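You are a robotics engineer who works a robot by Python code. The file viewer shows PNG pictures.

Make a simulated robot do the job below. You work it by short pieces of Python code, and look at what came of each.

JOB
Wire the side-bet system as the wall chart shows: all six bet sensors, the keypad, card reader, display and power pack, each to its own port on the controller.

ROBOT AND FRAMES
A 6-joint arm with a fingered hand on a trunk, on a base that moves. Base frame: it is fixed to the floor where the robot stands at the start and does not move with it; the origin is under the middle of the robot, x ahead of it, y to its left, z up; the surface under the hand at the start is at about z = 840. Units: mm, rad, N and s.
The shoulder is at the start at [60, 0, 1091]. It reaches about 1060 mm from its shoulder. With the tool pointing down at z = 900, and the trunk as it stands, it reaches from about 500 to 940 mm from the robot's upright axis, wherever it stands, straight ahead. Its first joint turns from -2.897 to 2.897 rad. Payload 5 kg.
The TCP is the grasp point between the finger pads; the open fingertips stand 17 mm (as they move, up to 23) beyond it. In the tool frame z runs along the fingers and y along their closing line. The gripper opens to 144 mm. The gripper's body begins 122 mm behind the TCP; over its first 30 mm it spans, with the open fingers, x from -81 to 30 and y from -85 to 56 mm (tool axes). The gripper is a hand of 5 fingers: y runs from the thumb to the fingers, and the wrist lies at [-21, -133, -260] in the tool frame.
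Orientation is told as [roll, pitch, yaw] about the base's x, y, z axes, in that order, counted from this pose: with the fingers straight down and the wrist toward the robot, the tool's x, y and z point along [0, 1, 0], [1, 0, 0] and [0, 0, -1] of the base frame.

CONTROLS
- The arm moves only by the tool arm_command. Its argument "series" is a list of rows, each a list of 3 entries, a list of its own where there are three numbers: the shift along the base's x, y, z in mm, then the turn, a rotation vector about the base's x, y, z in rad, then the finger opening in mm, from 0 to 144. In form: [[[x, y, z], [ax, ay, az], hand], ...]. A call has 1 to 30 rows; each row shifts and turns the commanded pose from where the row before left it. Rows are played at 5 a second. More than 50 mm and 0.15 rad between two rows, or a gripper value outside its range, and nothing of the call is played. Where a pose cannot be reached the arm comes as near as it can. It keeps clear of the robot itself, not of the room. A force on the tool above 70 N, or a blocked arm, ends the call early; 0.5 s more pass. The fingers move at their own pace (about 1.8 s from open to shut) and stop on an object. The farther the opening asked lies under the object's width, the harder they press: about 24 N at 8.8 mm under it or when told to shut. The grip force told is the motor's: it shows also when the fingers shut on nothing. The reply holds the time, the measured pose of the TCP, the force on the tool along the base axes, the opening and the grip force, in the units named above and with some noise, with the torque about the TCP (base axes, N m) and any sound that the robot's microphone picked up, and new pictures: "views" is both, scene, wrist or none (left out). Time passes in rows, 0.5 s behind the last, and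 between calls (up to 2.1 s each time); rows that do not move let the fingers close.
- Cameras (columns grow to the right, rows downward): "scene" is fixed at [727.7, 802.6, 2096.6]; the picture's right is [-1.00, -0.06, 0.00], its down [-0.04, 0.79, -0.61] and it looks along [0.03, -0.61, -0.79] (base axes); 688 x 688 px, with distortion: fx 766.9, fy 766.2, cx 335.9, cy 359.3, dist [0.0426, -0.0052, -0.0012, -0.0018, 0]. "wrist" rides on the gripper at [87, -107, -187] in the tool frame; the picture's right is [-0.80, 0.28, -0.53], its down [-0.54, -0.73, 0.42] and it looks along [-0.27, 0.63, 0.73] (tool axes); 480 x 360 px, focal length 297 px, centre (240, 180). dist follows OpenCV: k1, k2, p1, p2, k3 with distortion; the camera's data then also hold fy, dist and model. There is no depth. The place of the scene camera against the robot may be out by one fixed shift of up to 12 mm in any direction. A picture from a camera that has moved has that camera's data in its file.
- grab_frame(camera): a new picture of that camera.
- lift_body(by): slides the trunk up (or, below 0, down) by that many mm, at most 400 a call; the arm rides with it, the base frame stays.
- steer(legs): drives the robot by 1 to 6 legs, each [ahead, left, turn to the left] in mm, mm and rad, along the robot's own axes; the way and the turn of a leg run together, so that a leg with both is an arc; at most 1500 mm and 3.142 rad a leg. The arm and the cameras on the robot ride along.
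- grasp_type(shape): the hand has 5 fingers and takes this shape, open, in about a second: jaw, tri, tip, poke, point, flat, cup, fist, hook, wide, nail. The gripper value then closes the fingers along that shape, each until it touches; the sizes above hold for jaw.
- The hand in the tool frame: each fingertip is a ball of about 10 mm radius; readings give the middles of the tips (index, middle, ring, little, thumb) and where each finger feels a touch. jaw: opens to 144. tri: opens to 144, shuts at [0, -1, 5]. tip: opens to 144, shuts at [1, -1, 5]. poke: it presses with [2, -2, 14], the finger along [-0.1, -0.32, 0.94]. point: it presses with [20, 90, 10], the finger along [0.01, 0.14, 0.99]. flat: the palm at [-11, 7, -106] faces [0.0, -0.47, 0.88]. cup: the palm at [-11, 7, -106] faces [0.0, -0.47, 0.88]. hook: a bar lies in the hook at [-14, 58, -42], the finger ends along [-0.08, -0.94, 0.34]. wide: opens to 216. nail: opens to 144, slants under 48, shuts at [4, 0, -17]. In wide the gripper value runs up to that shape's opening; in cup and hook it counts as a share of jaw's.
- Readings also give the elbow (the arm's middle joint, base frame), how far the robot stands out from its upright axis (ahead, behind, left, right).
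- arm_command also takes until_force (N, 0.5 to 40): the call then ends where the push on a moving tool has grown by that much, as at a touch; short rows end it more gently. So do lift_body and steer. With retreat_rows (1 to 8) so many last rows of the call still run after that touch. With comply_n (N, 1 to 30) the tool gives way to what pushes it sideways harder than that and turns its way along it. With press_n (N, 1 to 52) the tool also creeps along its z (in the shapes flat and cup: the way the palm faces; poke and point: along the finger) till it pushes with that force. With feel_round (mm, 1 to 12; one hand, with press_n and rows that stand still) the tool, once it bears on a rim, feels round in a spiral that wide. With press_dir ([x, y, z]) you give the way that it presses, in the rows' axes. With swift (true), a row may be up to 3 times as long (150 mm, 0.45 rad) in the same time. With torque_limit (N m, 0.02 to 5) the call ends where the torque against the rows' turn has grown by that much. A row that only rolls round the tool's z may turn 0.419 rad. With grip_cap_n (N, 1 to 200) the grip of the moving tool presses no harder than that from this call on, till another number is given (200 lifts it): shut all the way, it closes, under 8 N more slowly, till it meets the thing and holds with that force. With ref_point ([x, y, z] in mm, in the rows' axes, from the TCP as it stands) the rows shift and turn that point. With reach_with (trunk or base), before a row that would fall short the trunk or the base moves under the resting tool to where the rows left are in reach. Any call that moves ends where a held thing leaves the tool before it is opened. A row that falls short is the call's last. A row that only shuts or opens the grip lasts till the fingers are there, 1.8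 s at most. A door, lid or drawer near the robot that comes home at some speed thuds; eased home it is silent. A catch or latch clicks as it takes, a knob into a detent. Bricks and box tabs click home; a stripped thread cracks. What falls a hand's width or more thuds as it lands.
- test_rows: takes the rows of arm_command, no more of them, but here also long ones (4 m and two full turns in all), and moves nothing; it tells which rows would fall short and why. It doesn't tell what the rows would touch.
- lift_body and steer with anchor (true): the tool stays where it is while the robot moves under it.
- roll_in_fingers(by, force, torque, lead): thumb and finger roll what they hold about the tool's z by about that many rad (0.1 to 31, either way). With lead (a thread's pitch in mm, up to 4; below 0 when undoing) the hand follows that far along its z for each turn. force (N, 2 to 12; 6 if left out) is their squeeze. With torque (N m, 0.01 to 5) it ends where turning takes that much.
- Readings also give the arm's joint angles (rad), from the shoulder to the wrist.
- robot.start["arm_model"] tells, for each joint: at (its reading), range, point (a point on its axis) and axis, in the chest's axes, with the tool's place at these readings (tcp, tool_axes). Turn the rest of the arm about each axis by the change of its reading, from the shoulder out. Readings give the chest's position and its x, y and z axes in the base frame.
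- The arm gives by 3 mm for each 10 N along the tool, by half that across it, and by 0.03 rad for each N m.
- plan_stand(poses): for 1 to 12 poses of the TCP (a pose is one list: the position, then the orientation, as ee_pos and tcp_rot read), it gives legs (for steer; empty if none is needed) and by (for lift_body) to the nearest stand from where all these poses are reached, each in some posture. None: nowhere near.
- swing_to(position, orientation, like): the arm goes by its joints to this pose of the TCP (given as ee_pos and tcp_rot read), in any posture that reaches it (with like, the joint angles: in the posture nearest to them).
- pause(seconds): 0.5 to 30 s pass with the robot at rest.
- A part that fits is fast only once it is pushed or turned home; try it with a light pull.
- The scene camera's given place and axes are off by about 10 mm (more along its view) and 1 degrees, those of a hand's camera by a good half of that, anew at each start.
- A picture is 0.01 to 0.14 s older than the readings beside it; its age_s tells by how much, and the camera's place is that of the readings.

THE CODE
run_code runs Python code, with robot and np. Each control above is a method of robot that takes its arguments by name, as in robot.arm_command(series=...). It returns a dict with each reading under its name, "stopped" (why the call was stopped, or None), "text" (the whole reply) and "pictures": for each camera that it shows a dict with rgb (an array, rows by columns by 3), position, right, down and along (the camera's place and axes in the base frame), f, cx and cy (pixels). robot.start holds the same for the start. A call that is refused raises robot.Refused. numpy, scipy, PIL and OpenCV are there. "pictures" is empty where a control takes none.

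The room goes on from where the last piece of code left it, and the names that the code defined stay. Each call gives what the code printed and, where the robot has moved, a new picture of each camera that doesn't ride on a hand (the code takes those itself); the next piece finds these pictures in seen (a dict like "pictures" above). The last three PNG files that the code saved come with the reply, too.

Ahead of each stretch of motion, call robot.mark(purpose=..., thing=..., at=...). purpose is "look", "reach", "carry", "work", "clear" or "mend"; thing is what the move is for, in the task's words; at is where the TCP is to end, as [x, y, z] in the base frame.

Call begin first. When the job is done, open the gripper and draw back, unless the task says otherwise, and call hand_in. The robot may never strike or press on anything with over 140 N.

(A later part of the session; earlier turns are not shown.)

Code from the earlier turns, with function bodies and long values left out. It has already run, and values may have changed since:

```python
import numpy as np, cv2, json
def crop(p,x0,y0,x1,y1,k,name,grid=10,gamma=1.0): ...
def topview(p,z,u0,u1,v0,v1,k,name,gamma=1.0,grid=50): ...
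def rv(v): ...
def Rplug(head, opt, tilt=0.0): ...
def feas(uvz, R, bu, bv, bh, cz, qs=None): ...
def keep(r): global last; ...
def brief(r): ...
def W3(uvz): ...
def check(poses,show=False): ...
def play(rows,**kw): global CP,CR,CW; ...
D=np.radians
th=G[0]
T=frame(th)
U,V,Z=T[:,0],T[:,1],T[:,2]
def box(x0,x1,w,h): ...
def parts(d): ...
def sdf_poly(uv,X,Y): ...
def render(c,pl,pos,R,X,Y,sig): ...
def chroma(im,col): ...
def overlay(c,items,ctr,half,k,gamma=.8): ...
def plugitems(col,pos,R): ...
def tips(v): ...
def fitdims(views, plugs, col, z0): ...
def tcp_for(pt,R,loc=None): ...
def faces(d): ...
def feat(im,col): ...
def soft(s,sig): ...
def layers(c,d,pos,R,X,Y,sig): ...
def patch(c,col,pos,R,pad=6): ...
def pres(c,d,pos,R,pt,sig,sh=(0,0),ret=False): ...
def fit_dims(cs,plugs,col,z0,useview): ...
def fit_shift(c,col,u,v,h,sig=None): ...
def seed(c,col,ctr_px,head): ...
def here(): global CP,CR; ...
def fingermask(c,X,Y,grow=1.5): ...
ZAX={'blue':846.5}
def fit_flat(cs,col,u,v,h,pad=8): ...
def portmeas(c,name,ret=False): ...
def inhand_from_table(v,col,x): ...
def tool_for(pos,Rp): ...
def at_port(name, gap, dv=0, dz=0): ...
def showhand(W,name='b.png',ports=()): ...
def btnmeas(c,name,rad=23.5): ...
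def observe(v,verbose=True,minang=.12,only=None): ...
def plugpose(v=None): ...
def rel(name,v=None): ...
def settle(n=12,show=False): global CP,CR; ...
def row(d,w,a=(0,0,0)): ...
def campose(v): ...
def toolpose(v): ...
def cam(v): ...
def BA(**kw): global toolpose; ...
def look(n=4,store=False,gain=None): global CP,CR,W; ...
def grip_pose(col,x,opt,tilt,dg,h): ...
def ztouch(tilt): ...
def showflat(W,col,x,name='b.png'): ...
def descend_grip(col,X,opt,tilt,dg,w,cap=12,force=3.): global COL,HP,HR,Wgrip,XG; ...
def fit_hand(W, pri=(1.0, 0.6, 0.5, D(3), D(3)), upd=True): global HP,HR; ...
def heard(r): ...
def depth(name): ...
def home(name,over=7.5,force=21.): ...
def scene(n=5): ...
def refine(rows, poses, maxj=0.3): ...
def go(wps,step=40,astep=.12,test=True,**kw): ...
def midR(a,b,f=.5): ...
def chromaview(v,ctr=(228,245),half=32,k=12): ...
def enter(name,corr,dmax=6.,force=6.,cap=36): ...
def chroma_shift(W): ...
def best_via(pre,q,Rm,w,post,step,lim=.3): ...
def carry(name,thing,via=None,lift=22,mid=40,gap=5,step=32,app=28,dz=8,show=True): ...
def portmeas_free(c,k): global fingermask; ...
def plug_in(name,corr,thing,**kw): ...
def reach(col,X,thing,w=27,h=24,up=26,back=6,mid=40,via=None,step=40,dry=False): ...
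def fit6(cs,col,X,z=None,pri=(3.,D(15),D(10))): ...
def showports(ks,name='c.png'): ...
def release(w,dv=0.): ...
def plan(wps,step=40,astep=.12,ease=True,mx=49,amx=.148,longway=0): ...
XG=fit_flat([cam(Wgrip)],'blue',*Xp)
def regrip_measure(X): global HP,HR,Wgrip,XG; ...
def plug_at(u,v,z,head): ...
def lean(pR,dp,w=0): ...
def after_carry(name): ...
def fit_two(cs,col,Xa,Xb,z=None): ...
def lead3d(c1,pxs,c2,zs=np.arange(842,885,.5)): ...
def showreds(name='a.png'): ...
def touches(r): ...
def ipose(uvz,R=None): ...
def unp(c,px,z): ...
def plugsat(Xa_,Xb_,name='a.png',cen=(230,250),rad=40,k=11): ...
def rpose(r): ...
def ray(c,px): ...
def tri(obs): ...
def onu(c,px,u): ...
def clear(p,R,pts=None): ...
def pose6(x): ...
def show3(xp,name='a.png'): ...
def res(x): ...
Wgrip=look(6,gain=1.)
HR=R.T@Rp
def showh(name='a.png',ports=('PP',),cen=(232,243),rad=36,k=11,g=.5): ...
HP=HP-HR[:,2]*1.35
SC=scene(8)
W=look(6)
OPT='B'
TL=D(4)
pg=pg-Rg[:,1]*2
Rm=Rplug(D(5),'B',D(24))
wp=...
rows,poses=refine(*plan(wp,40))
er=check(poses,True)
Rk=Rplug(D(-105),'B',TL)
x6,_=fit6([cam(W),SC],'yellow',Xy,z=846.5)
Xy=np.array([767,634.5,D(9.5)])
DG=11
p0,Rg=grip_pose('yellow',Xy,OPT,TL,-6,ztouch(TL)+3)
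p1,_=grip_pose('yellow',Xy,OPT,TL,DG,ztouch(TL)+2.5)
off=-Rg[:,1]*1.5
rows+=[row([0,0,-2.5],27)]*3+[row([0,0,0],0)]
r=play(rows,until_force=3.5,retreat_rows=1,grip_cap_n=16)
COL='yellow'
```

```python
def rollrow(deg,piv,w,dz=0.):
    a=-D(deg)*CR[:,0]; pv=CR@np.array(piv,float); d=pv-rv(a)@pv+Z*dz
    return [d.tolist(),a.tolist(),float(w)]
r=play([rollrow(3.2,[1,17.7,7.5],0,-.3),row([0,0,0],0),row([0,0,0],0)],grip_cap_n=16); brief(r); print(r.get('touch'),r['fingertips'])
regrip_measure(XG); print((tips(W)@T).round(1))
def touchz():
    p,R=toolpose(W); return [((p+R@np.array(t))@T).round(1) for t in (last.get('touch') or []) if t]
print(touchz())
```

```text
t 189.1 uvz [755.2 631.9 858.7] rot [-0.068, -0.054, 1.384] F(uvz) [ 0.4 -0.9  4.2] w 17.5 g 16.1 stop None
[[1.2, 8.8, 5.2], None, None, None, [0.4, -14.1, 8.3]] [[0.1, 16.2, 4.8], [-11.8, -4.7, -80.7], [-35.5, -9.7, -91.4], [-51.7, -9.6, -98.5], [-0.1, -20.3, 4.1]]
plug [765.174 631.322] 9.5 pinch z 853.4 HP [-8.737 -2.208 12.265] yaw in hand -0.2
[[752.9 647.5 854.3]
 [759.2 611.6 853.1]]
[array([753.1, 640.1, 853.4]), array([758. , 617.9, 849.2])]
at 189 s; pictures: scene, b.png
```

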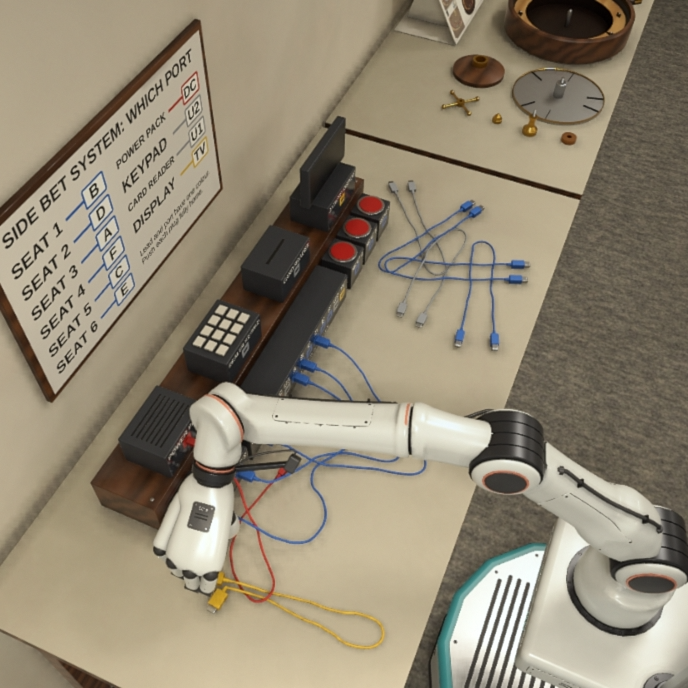

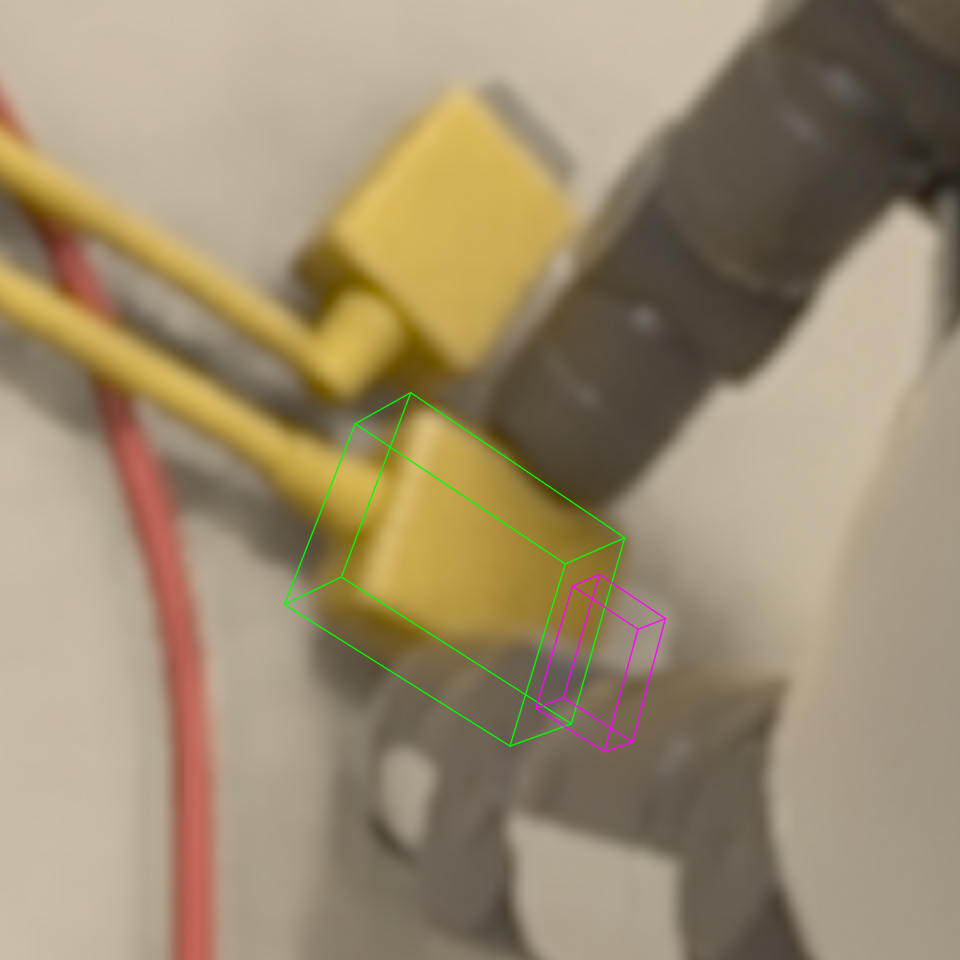

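```python
thing="yellow display plug: set it halfway toward TV"
pk=plug_at(572,392,846.5+5,-105)
robot.mark(purpose="carry",thing=thing,at=plug_at(572,392,846.5,-105)[0].round().tolist())
wp=[(CP+Z*22,CR,0),plug_at(738,612,960,-8)+(0,),plug_at(680,530,995,-48)+(0,),plug_at(608,440,935,-90)+(0,),plug_at(576,398,872,-104)+(0,),pk+(0,)]
rows,poses=refine(*plan(wp,38)); er=check(poses,True); print(er[:2],min(clear(*x) for x in poses))
r=go(wp,38); print(r.get('touch'),r['fingertips'])
look(4,store=True); print('err',((toolpose(W)[0]-CP)@T).round(1)); showhand(W); crop(W,0,0,480,360,3,'a.png',20,.7)
```

```text
[[-0.25  0.75  0.92  0.2   1.66 -2.12]
 [-0.25  0.7   0.91  0.19  1.68 -2.05]
 [-0.25  0.57  1.02  0.2   1.59 -1.89]
 [-0.25  0.46  1.14  0.22  1.47 -1.74]
 [-0.25  0.38  1.24  0.23  1.37 -1.61]
 [-0.25  0.3   1.33  0.23  1.29 -1.49]
 [-0.25  0.22  1.41  0.21  1.21 -1.36]
 [-0.25  0.16  1.48  0.18  1.13 -1.22]
 [-0.25  0.09  1.55  0.13  1.07 -1.07]
 [-0.26  0.03  1.62  0.07  1.01 -0.92]
 [-0.27 -0.02  1.68 -0.    0.95 -0.75]
 [-0.28 -0.07  1.75 -0.1   0.91 -0.56]
 [-0.3  -0.12  1.81 -0.21  0.87 -0.37]
 [-0.32 -0.16  1.87 -0.32  0.85 -0.17]
 [-0.33 -0.19  1.94 -0.45  0.84  0.03]
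 [-0.35 -0.22  2.   -0.57  0.85  0.22]
 [-0.36 -0.25  2.06 -0.69  0.86  0.4 ]
 [-0.37 -0.27  2.15 -0.81  0.87  0.61]
 [-0.36 -0.28  2.24 -0.89  0.84  0.77]
 [-0.36 -0.27  2.27 -0.91  0.81  0.83]]
(np.float64(7.937710552525034e-05), np.float64(0.20648112580562406)) (np.float64(35.6), 'low', 14)
t 193.6 uvz [577.  403.1 861.9] rot [-0.069, -0.051, -0.607] F(uvz) [-0.1 -0.  -0.1] w 15.4 g 15.7 stop None
[[2.9, 9.0, 6.0], None, None, None, [0.9, -11.4, 7.6]] [[0.1, 16.2, 4.8], [-11.6, -3.3, -83.1], [-36.4, -6.4, -93.0], [-52.7, -8.4, -99.7], [1.6, -19.9, 3.8]]
err [ 1.   2.  -1.2]
at 194 s; pictures: scene, b.png, a.png
```

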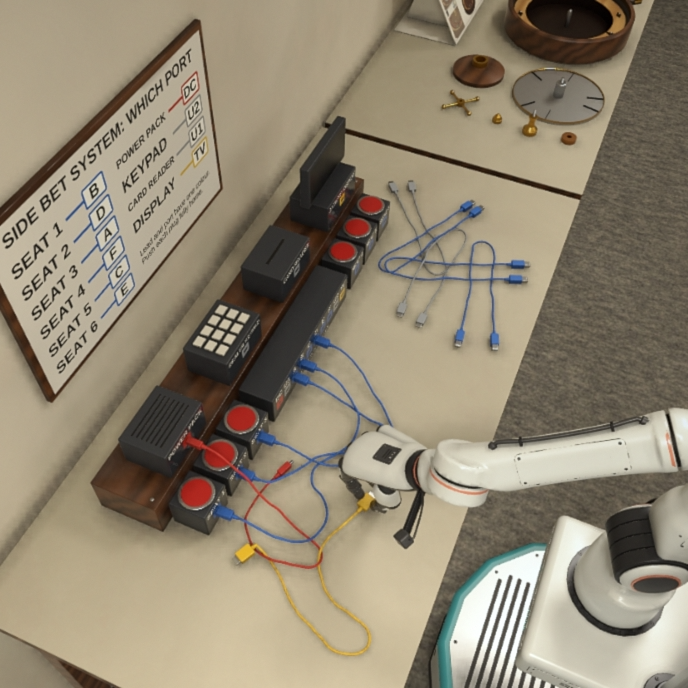

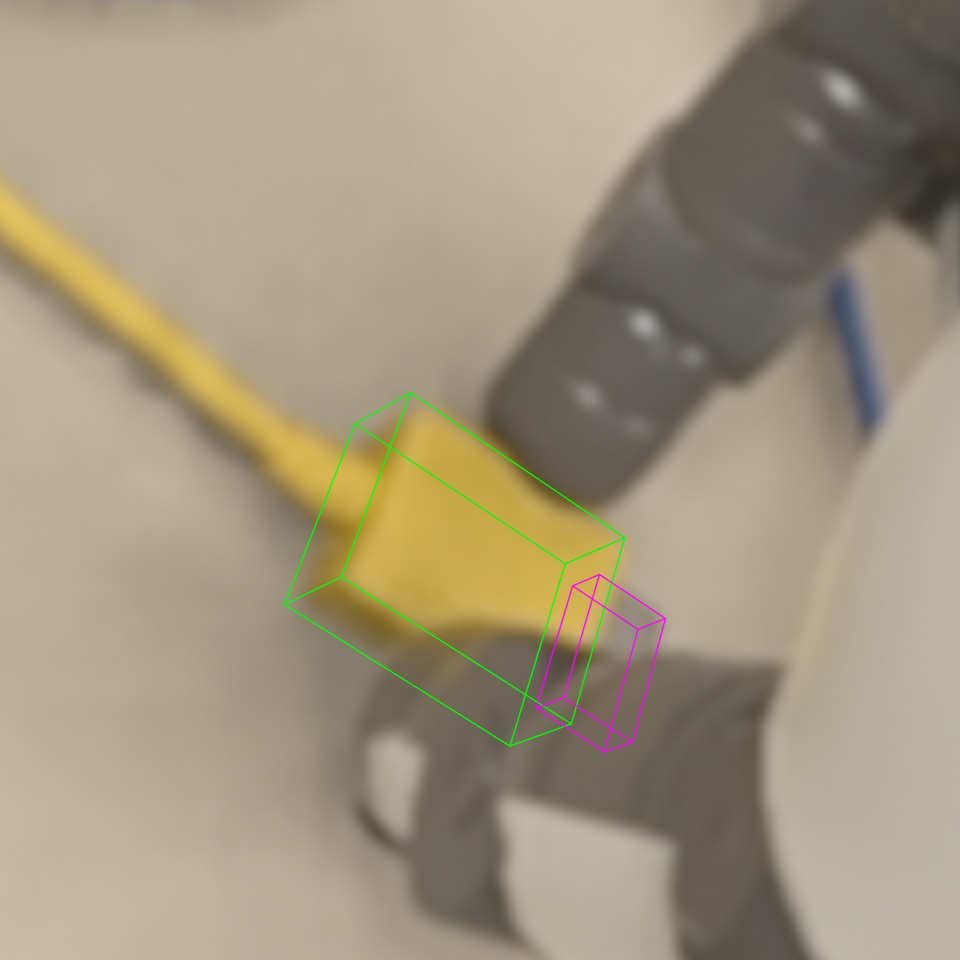

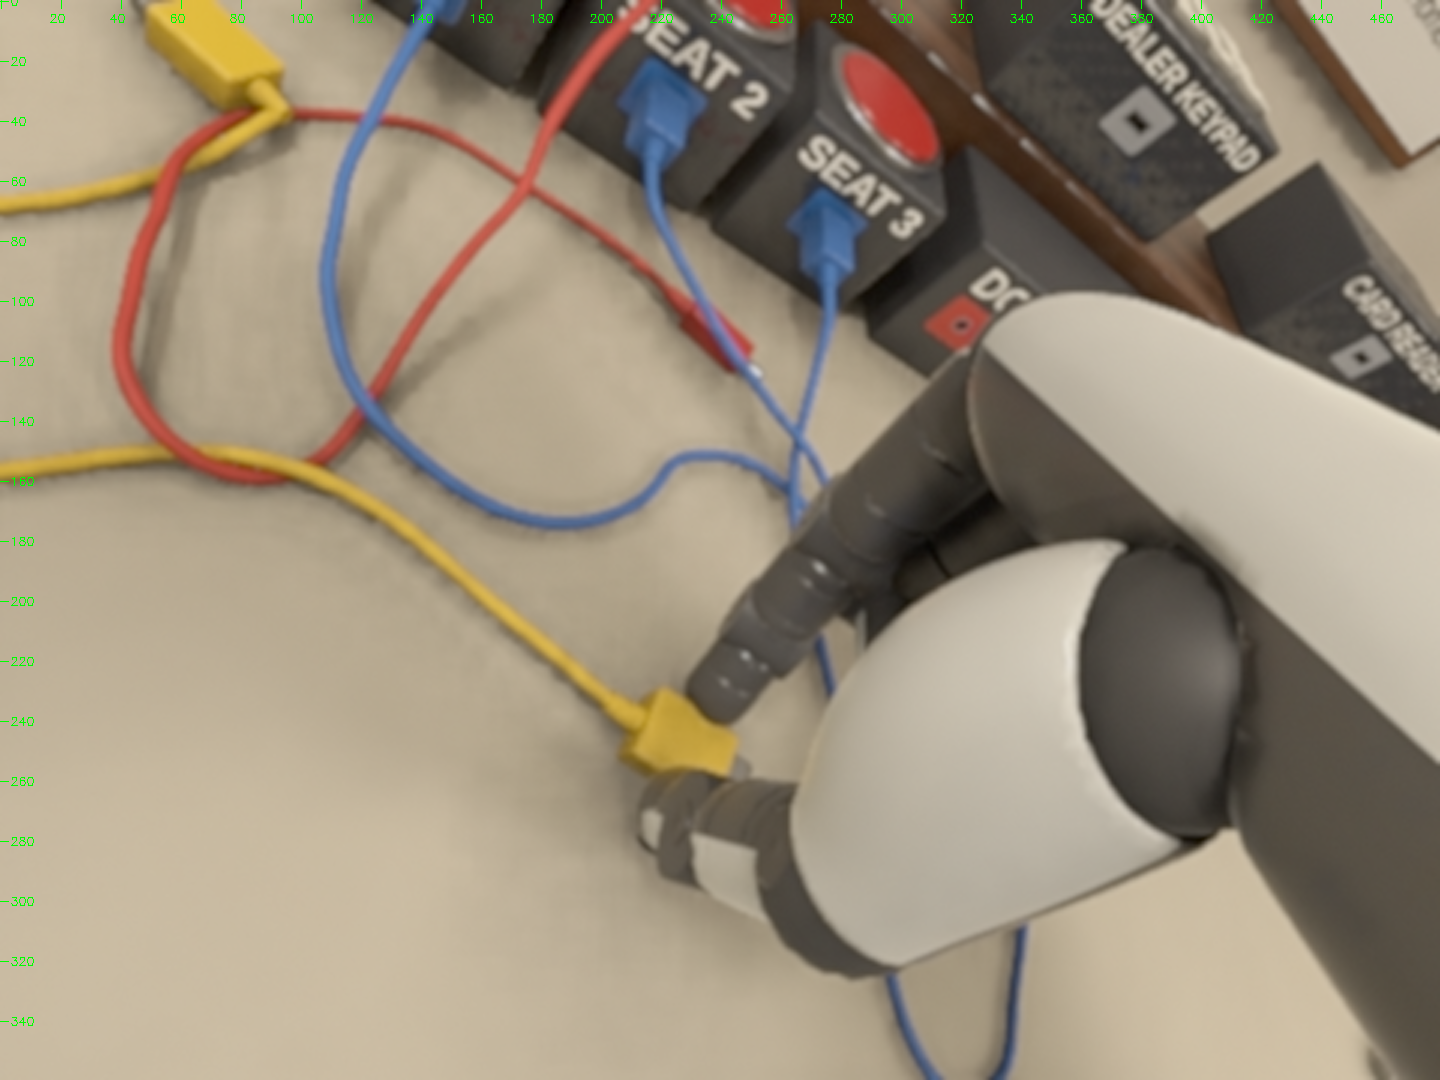

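```python
r=play([row([0,0,-2],0),row([0,0,0],30)],until_force=3.,retreat_rows=1); brief(r); print(r.get('touch'))
look(4,gain=1.)
SC=scene(8); topview(SC,846,440,900,260,740,2.6,'a.png',grid=20)
Xa=fit_flat([SC],'red',733,391.5,D(-104)); print('red a',Xa[:2].round(1),np.degrees(Xa[2]).round(1))
topview(SC,846,660,820,340,500,6,'c.png',grid=10)
lead3d(cam(W),[(218,60),(222,75),(230,92),(238,108),(248,124),(258,137),(266,146)],SC)
```

```text
t 195.9 uvz [577.  402.9 858.4] rot [-0.07, -0.052, -0.607] F(uvz) [0.6 0.7 0.9] w 29.1 g 0.2 stop None
[None, None, None, None, [3.8, -31.2, 17.8]]
red a [733.3 390.5] -111.0
Traceback (most recent call last):
  File "code120", line 6, in <module>
    lead3d(cam(W),[(218,60),(222,75),(230,92),(238,108),(248,124),(258,137),(266,146)],SC)
    ~~~~~~^^^^^^^^^^^^^^^^^^^^^^^^^^^^^^^^^^^^^^^^^^^^^^^^^^^^^^^^^^^^^^^^^^^^^^^^^^^^^^^^
  File "code69", line 23, in lead3d
    P=np.array([onz(c1,px,z)[0] for z in zs]); q=proj(c2,P).astype(np.float32); s=cv2.remap(ch,q[None,:,0],q[None,:,1],cv2.INTER_LINEAR)[0]; print(px,(P[s.argmax()]@T).round(0),s.max().round(2))
                ~~~^^^^^^^^^
  File "code2", line 28, in onz
    d=ray(p,uv); t=(z-p['position'][2])/d[:,2]; return p['position']+d*t[:,None]
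                                        ~^^^^^
TypeError: tuple indices must be integers or slices, not tuple
at 196 s; pictures: scene, a.png, c.png
```

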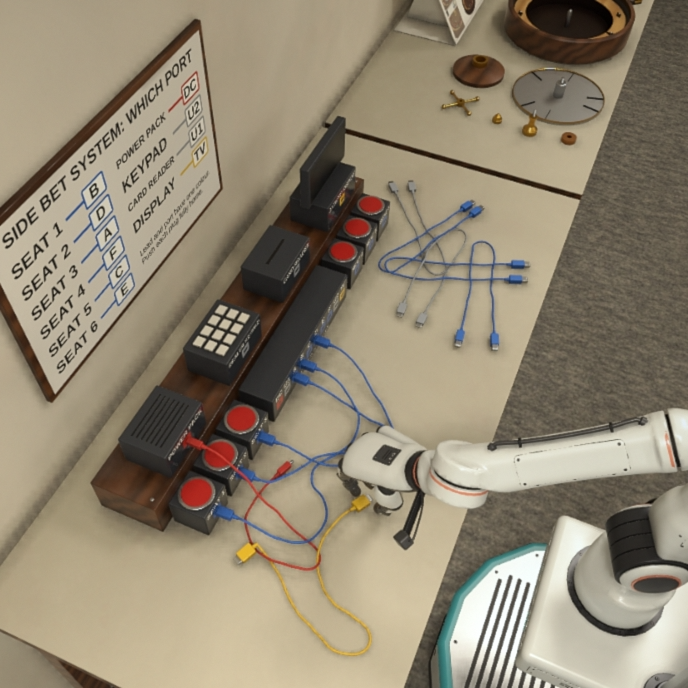

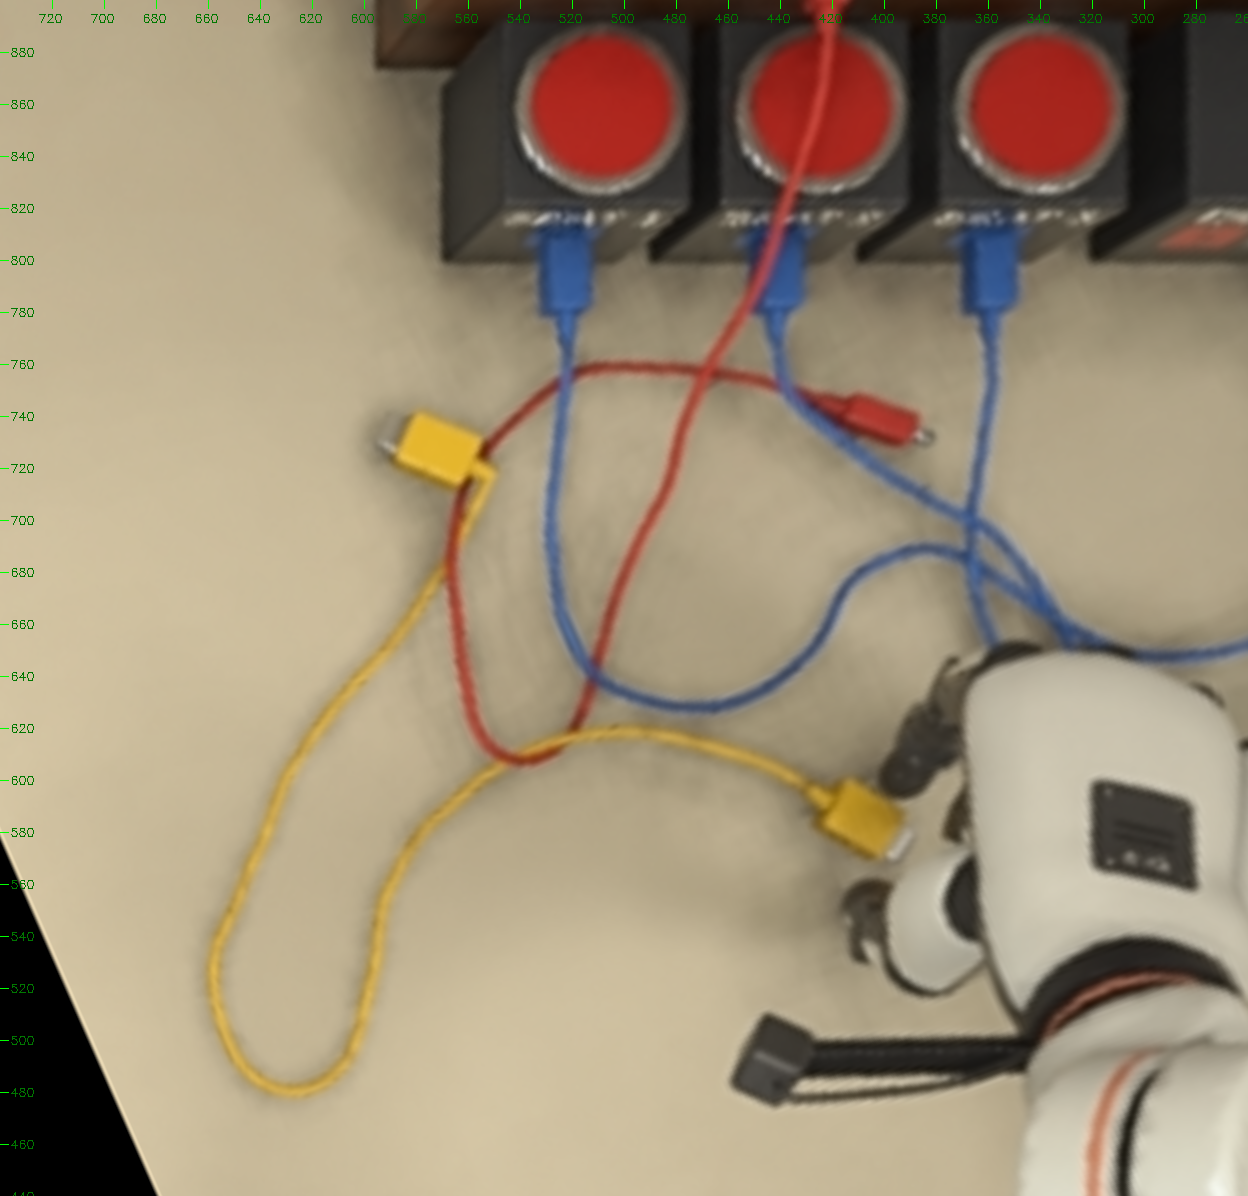

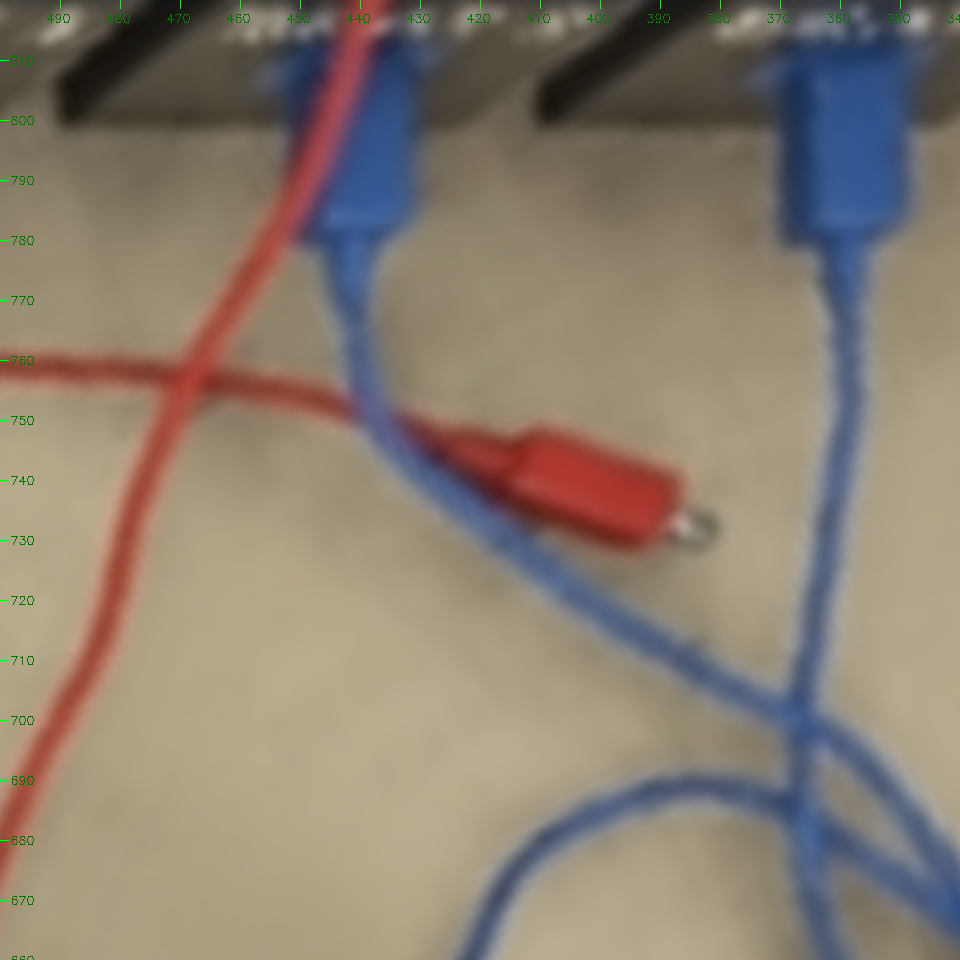

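```python
import linecache,re
ray1=ray
src=''.join(linecache.getlines('code2')); m=re.search(r'def ray\(.*?(?=\ndef )',src,re.S); exec(m.group(0)); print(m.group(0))
def tri(obs):
    A=np.zeros((3,3)); b=np.zeros(3)
    for c_,px in obs:
        o,d=ray1(c_,px); M=np.eye(3)-np.outer(d,d); A+=M; b+=M@o
    X=np.linalg.solve(A,b); return (X@T).round(1),[round(float(np.linalg.norm(np.cross(X-ray1(c_,px)[0],ray1(c_,px)[1]))),1) for c_,px in obs]
def onu(c,px,u):
    o,d=ray1(c,px); t=(u-o@U)/(d@U); return ((o+t*d)@T).round(1)
lead3d(cam(W),[(218,60),(222,75),(230,92),(238,108),(248,124),(258,137),(266,146)],SC)
Xyb=fit_flat([SC],'yellow',731,585,D(73)); print(Xyb[:2],np.degrees(Xyb[2]))
topview(SC,852,690,780,520,620,9,'a.png',grid=10); crop(W,30,0,130,80,9,'b.png',10,.8)
for uv,hd in(((520,400),0),((520,400),20),((530,390),-10)):
    Rk=Rplug(D(hd),'A',D(4)); print(uv,hd,feas(tcp_for(W3([uv[0]-10,uv[1],853]),Rk)@T,Rk,57,317.5,th,900))
```

```text
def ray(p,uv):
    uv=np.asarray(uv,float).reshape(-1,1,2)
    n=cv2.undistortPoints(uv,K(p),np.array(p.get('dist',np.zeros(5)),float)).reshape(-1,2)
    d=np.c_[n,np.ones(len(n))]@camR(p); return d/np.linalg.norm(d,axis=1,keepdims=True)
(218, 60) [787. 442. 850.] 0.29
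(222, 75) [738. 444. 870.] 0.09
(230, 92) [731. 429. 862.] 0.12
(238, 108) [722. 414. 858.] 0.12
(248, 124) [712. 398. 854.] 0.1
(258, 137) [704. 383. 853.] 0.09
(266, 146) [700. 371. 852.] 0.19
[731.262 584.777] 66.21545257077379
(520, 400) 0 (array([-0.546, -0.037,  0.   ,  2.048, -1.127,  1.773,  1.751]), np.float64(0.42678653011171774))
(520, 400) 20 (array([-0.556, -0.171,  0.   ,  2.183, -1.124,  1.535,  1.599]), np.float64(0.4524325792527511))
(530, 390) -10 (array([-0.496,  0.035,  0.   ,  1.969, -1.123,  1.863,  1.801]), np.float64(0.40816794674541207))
at 196 s; pictures: a.png, b.png
```

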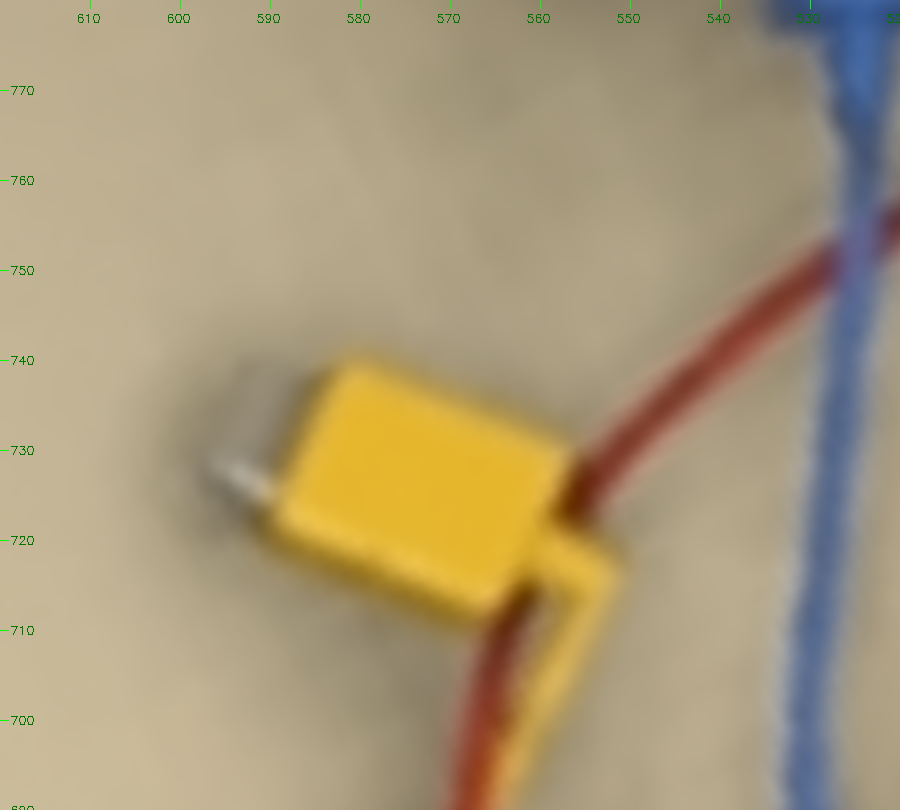

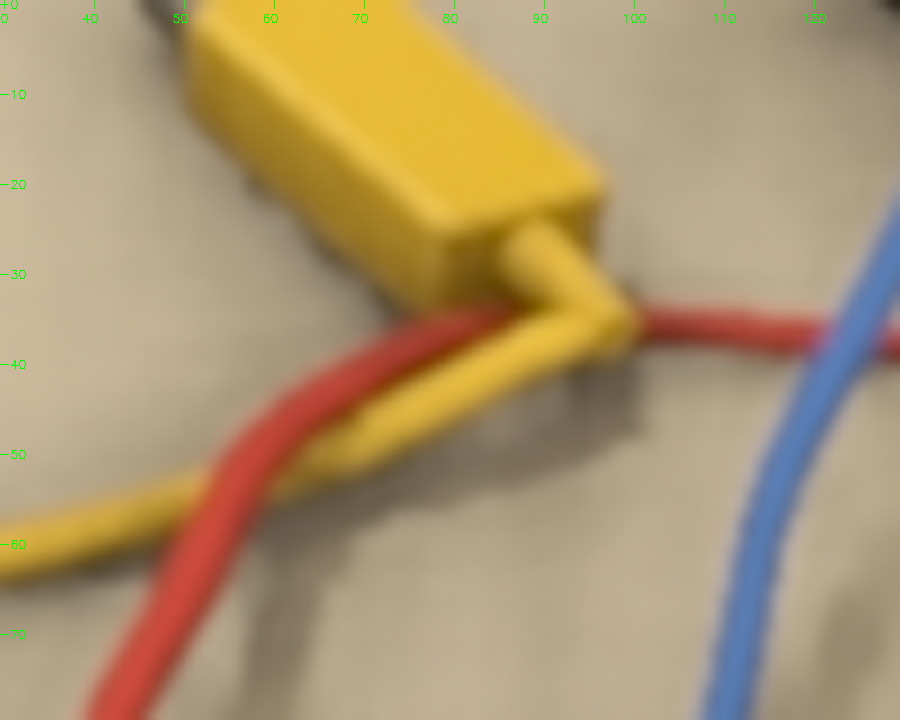

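```python
OPT='A'; TL=D(4); DG=11
pg,Rg=grip_pose('yellow',Xyb,OPT,TL,DG,ztouch(TL)+24)
robot.mark(purpose="reach",thing="second yellow display plug, hooked on the red lead",at=grip_pose('yellow',Xyb,OPT,TL,DG,ztouch(TL))[0].round().tolist())
wp=[(CP+Z*26,CR,31),(W3([645,490,925]),midR(CR,Rg),31),(pg+Z*24-U*10,Rg,31),(pg,Rg,31)]
rows,poses=refine(*plan(wp,40)); er=check(poses); print(er,min(clear(*x) for x in poses))
r=go(wp,40); look(5,store=True); print('err',((toolpose(W)[0]-CP)@T).round(1),(tips(W)@T).round(1))
x6,_=fit6([cam(W),SC],'yellow',Xyb,z=846.5); showflat(W,'yellow',x6[:3]); crop(W,0,0,480,360,3,'a.png',20,.7)
```

```text
(np.float64(3.9232510592522384e-05), np.float64(0.1257913708958449), array([-0.526,  0.291,  0.   ,  1.59 , -0.899,  1.048,  0.986])) (np.float64(21.0), 'low', 6)
t 198.6 uvz [727.7 573.1 883.2] rot [0.067, -0.002, -0.771] F(uvz) [-0.3  0.3  0.5] w 31.0 g 0.0 stop None
err [ 0.5 -0.2  1.2] [[751.5 564.4 877.3]
 [703.3 584.9 879. ]]
6dof u,v [732.1 585.2] z 847.9 head,pitch,roll [63.9  5.6 16.6]
at 199 s; pictures: scene, b.png, a.png
```

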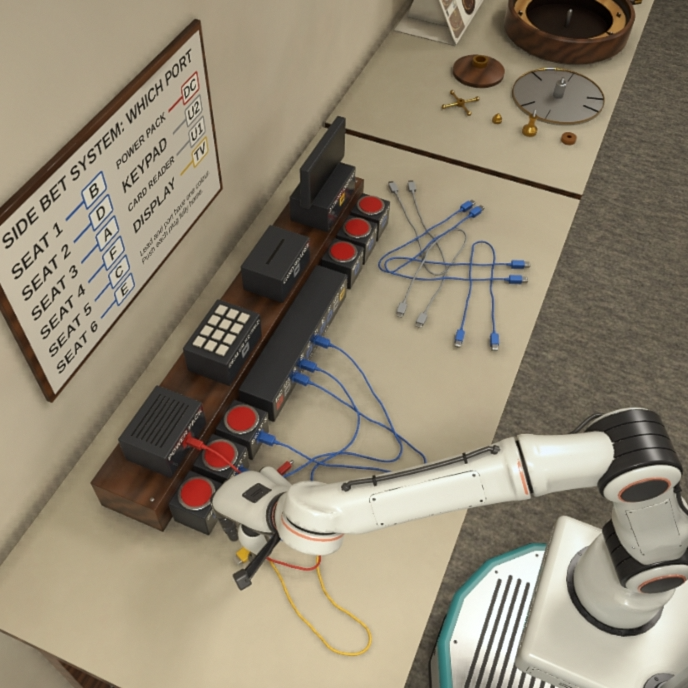

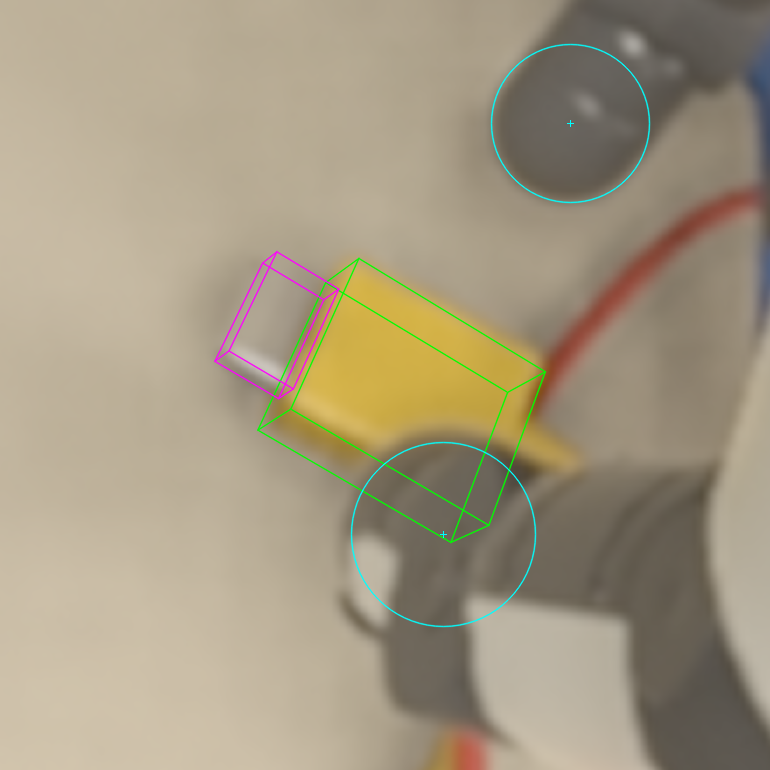

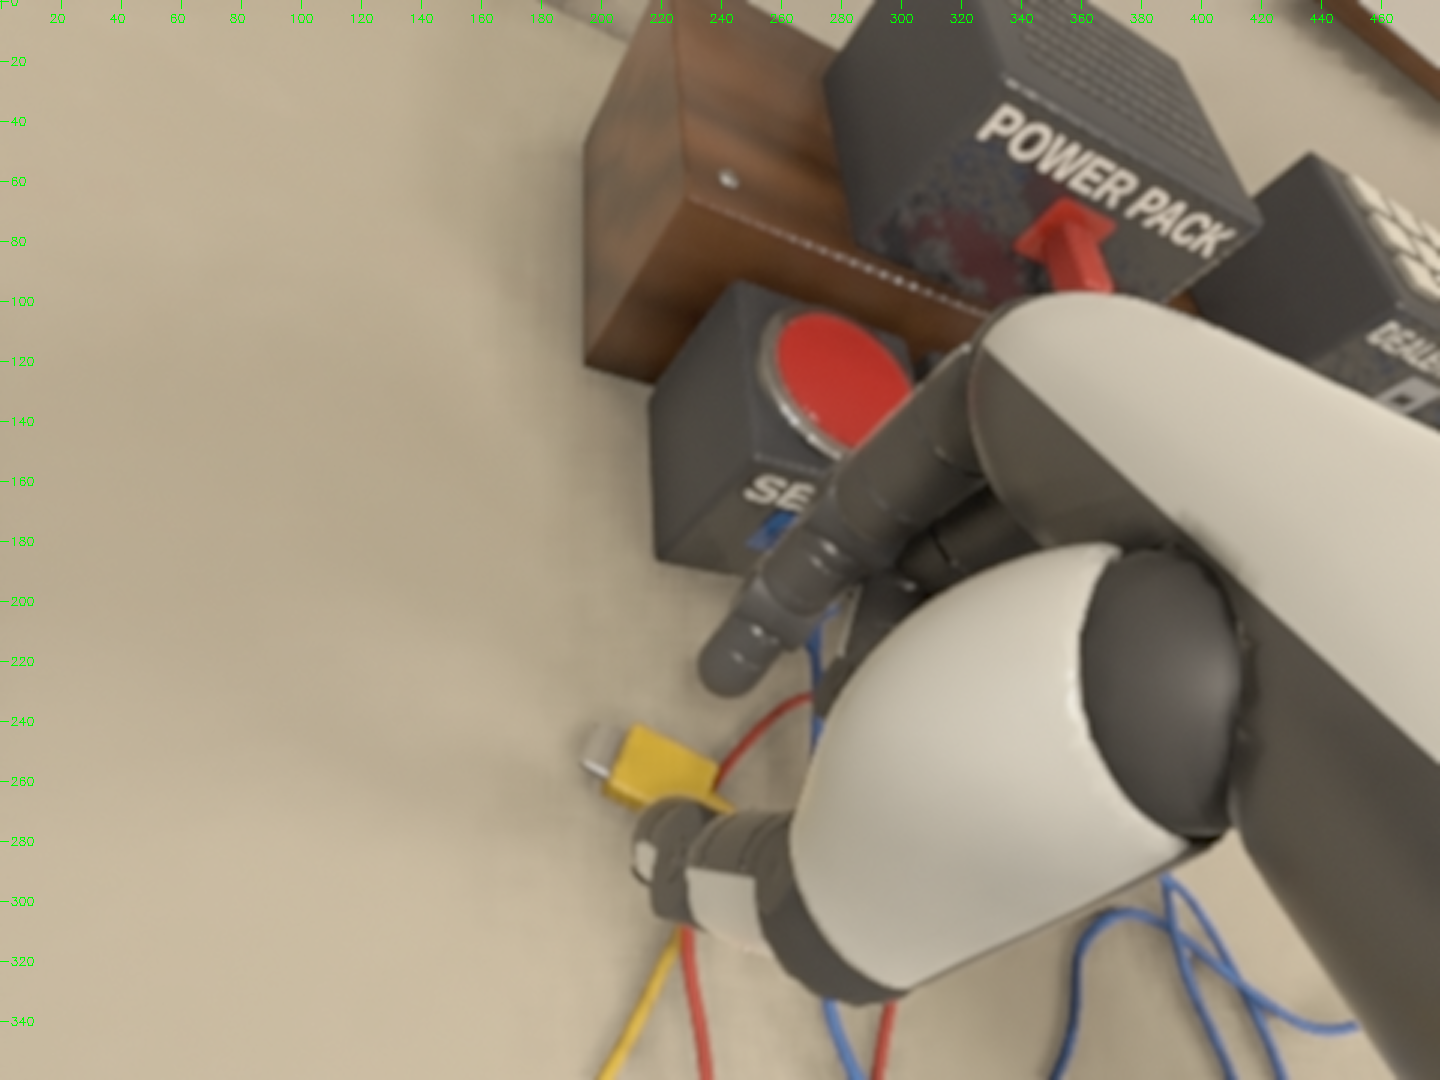

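```python
def descend2(col,X,w,cap=16,force=3.5,roll=1.5,off=0.):
    global Wgrip,HP,HR,COL,XG
    look(1,gain=.7)
    R=Rplug(X[2],OPT,TL)@rv([-D(roll),0,0])
    p=tcp_for(W3([X[0]-DG*np.cos(X[2]),X[1]-DG*np.sin(X[2]),ztouch(TL)+7]),R)+R[:,1]*off
    rows,_=plan([(p,R,w)],step=12,astep=.08,ease=False)
    rows+=[row([0,0,-3.5],w)]+[row([0,0,-2.5],w)]*4+[row([0,0,0],0)]
    r=play(rows,until_force=force,retreat_rows=1,grip_cap_n=cap); brief(r)
    if r['grip_force']<.4*cap or not r.get('touch') or not(r['touch'][0] and r['touch'][4]):
        r=play([row([0,0,0],0)]*2,grip_cap_n=cap); brief(r)
    COL=col; regrip_measure(X); print('tips',(tips(W)@T).round(1).tolist(),'touch',touchz()); return r
Xyb=np.array([731.5,585,D(65)]); r=descend2('yellow',Xyb,29)
```

```text
t 202.1 uvz [728.1 573.4 857.5] rot [0.071, -0.025, -0.795] F(uvz) [-0.8 -0.2  0.1] w 16.4 g 15.8 stop None
plug [732.737 583.687] 64.9 pinch z 853.1 HP [ 9.949 -0.72  12.12 ] yaw in hand -0.1
tips [[744.4, 569.4, 852.3], [711.2, 581.7, 854.4]] touch [array([737.3, 572.7, 852.3]), array([717.6, 578.8, 853.5])]
at 202 s; pictures: scene, b.png
```

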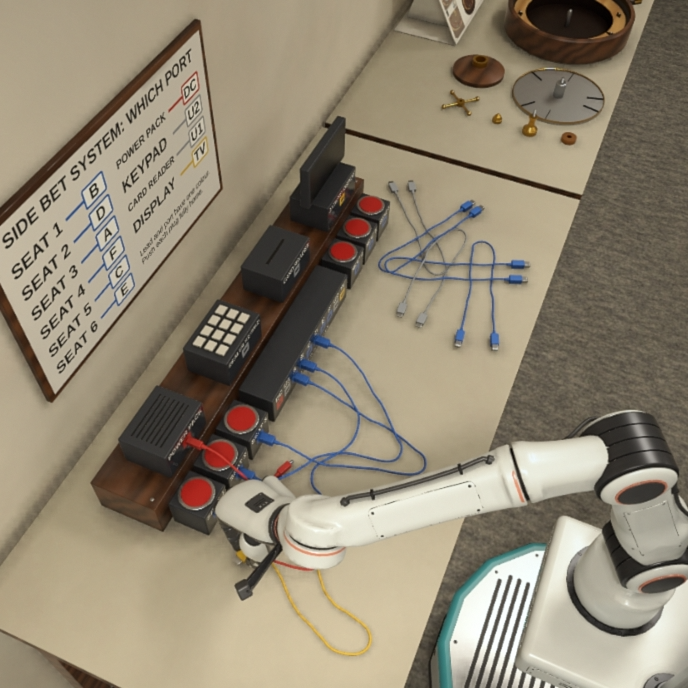

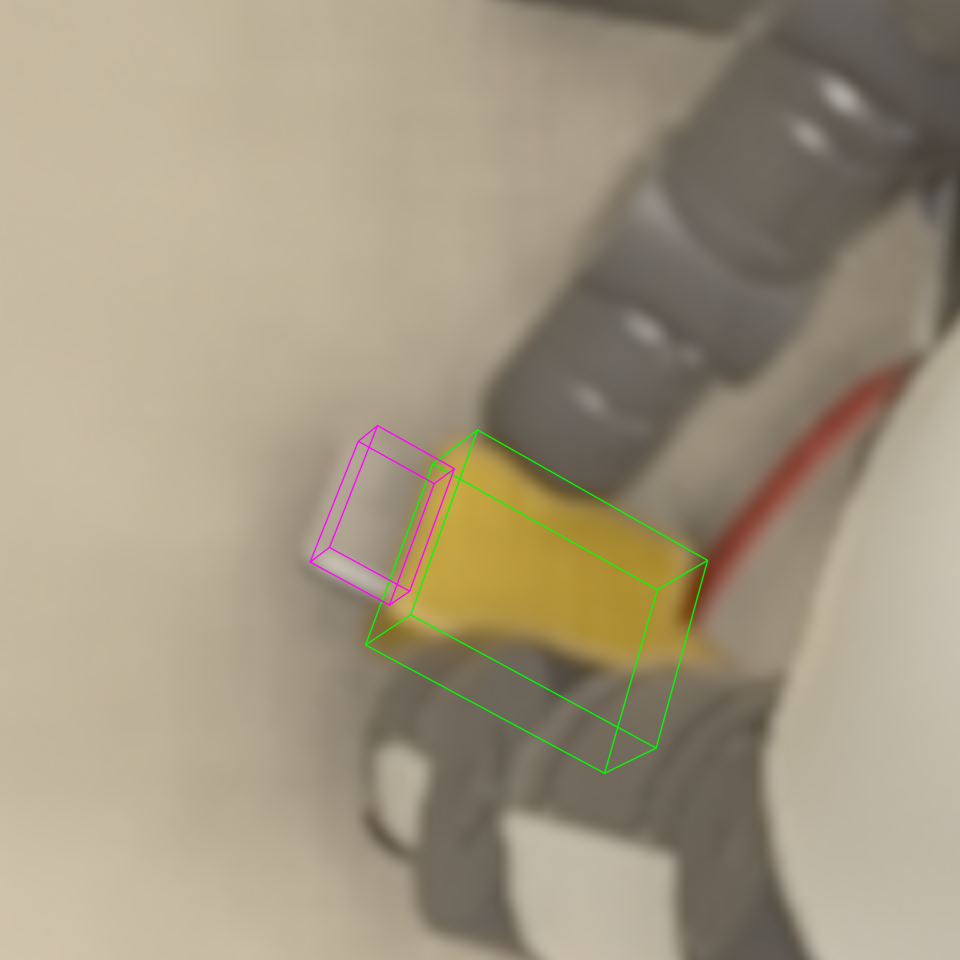

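```python
thing="second yellow display plug: set it clear of the red lead"
robot.mark(purpose="carry",thing=thing,at=plug_at(518,402,846.5,15)[0].round().tolist())
wp=[(CP+Z*22,CR,0),plug_at(700,575,960,58)+(0,),plug_at(625,510,990,42)+(0,),plug_at(545,432,925,22)+(0,),plug_at(521,405,868,15)+(0,),plug_at(518,402,851.5,15)+(0,)]
rows,poses=refine(*plan(wp,40)); er=check(poses); print(er,min(clear(*x) for x in poses))
r=go(wp,40); print(r.get('touch'),r['fingertips'])
if r.get('touch') and r['touch'][0] and r['touch'][4] and not r['stopped']:
    look(1,gain=1.); zz=plugpose(W)[0][2]; print(zz)
    r=play([row([0,0,847.3-zz],0),row([0,0,0],30)],until_force=3.,retreat_rows=1); brief(r)
look(4,gain=1.); crop(W,0,0,480,360,3,'b.png',20,.7)
SC=scene(8); topview(SC,846,440,900,260,740,2.6,'a.png',grid=20)
```

```text
(np.float64(3.966682095375786e-05), np.float64(0.14032160024508444), array([-0.576, -0.156,  0.   ,  2.167, -1.157,  1.627,  1.645])) (np.float64(20.4), 'low', 6)
t 205.9 uvz [506.1 397.5 862.3] rot [0.067, -0.033, -1.668] F(uvz) [ 0.7 -0.5 -0.4] w 16.3 g 16.5 stop None
[[1.2, 8.3, 5.4], None, None, None, [-0.2, -12.1, 4.6]] [[1.7, 16.3, 5.8], [-12.5, -4.2, -83.4], [-35.4, -7.8, -93.2], [-51.9, -7.3, -100.0], [-0.4, -19.2, 3.0]]
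851.3680178715093
t 207.6 uvz [507.7 400.2 858.1] rot [0.067, -0.033, -1.668] F(uvz) [-0.2 -0.6  0.4] w 30.1 g 0.1 stop None
at 208 s; pictures: scene, b.png, a.png
```

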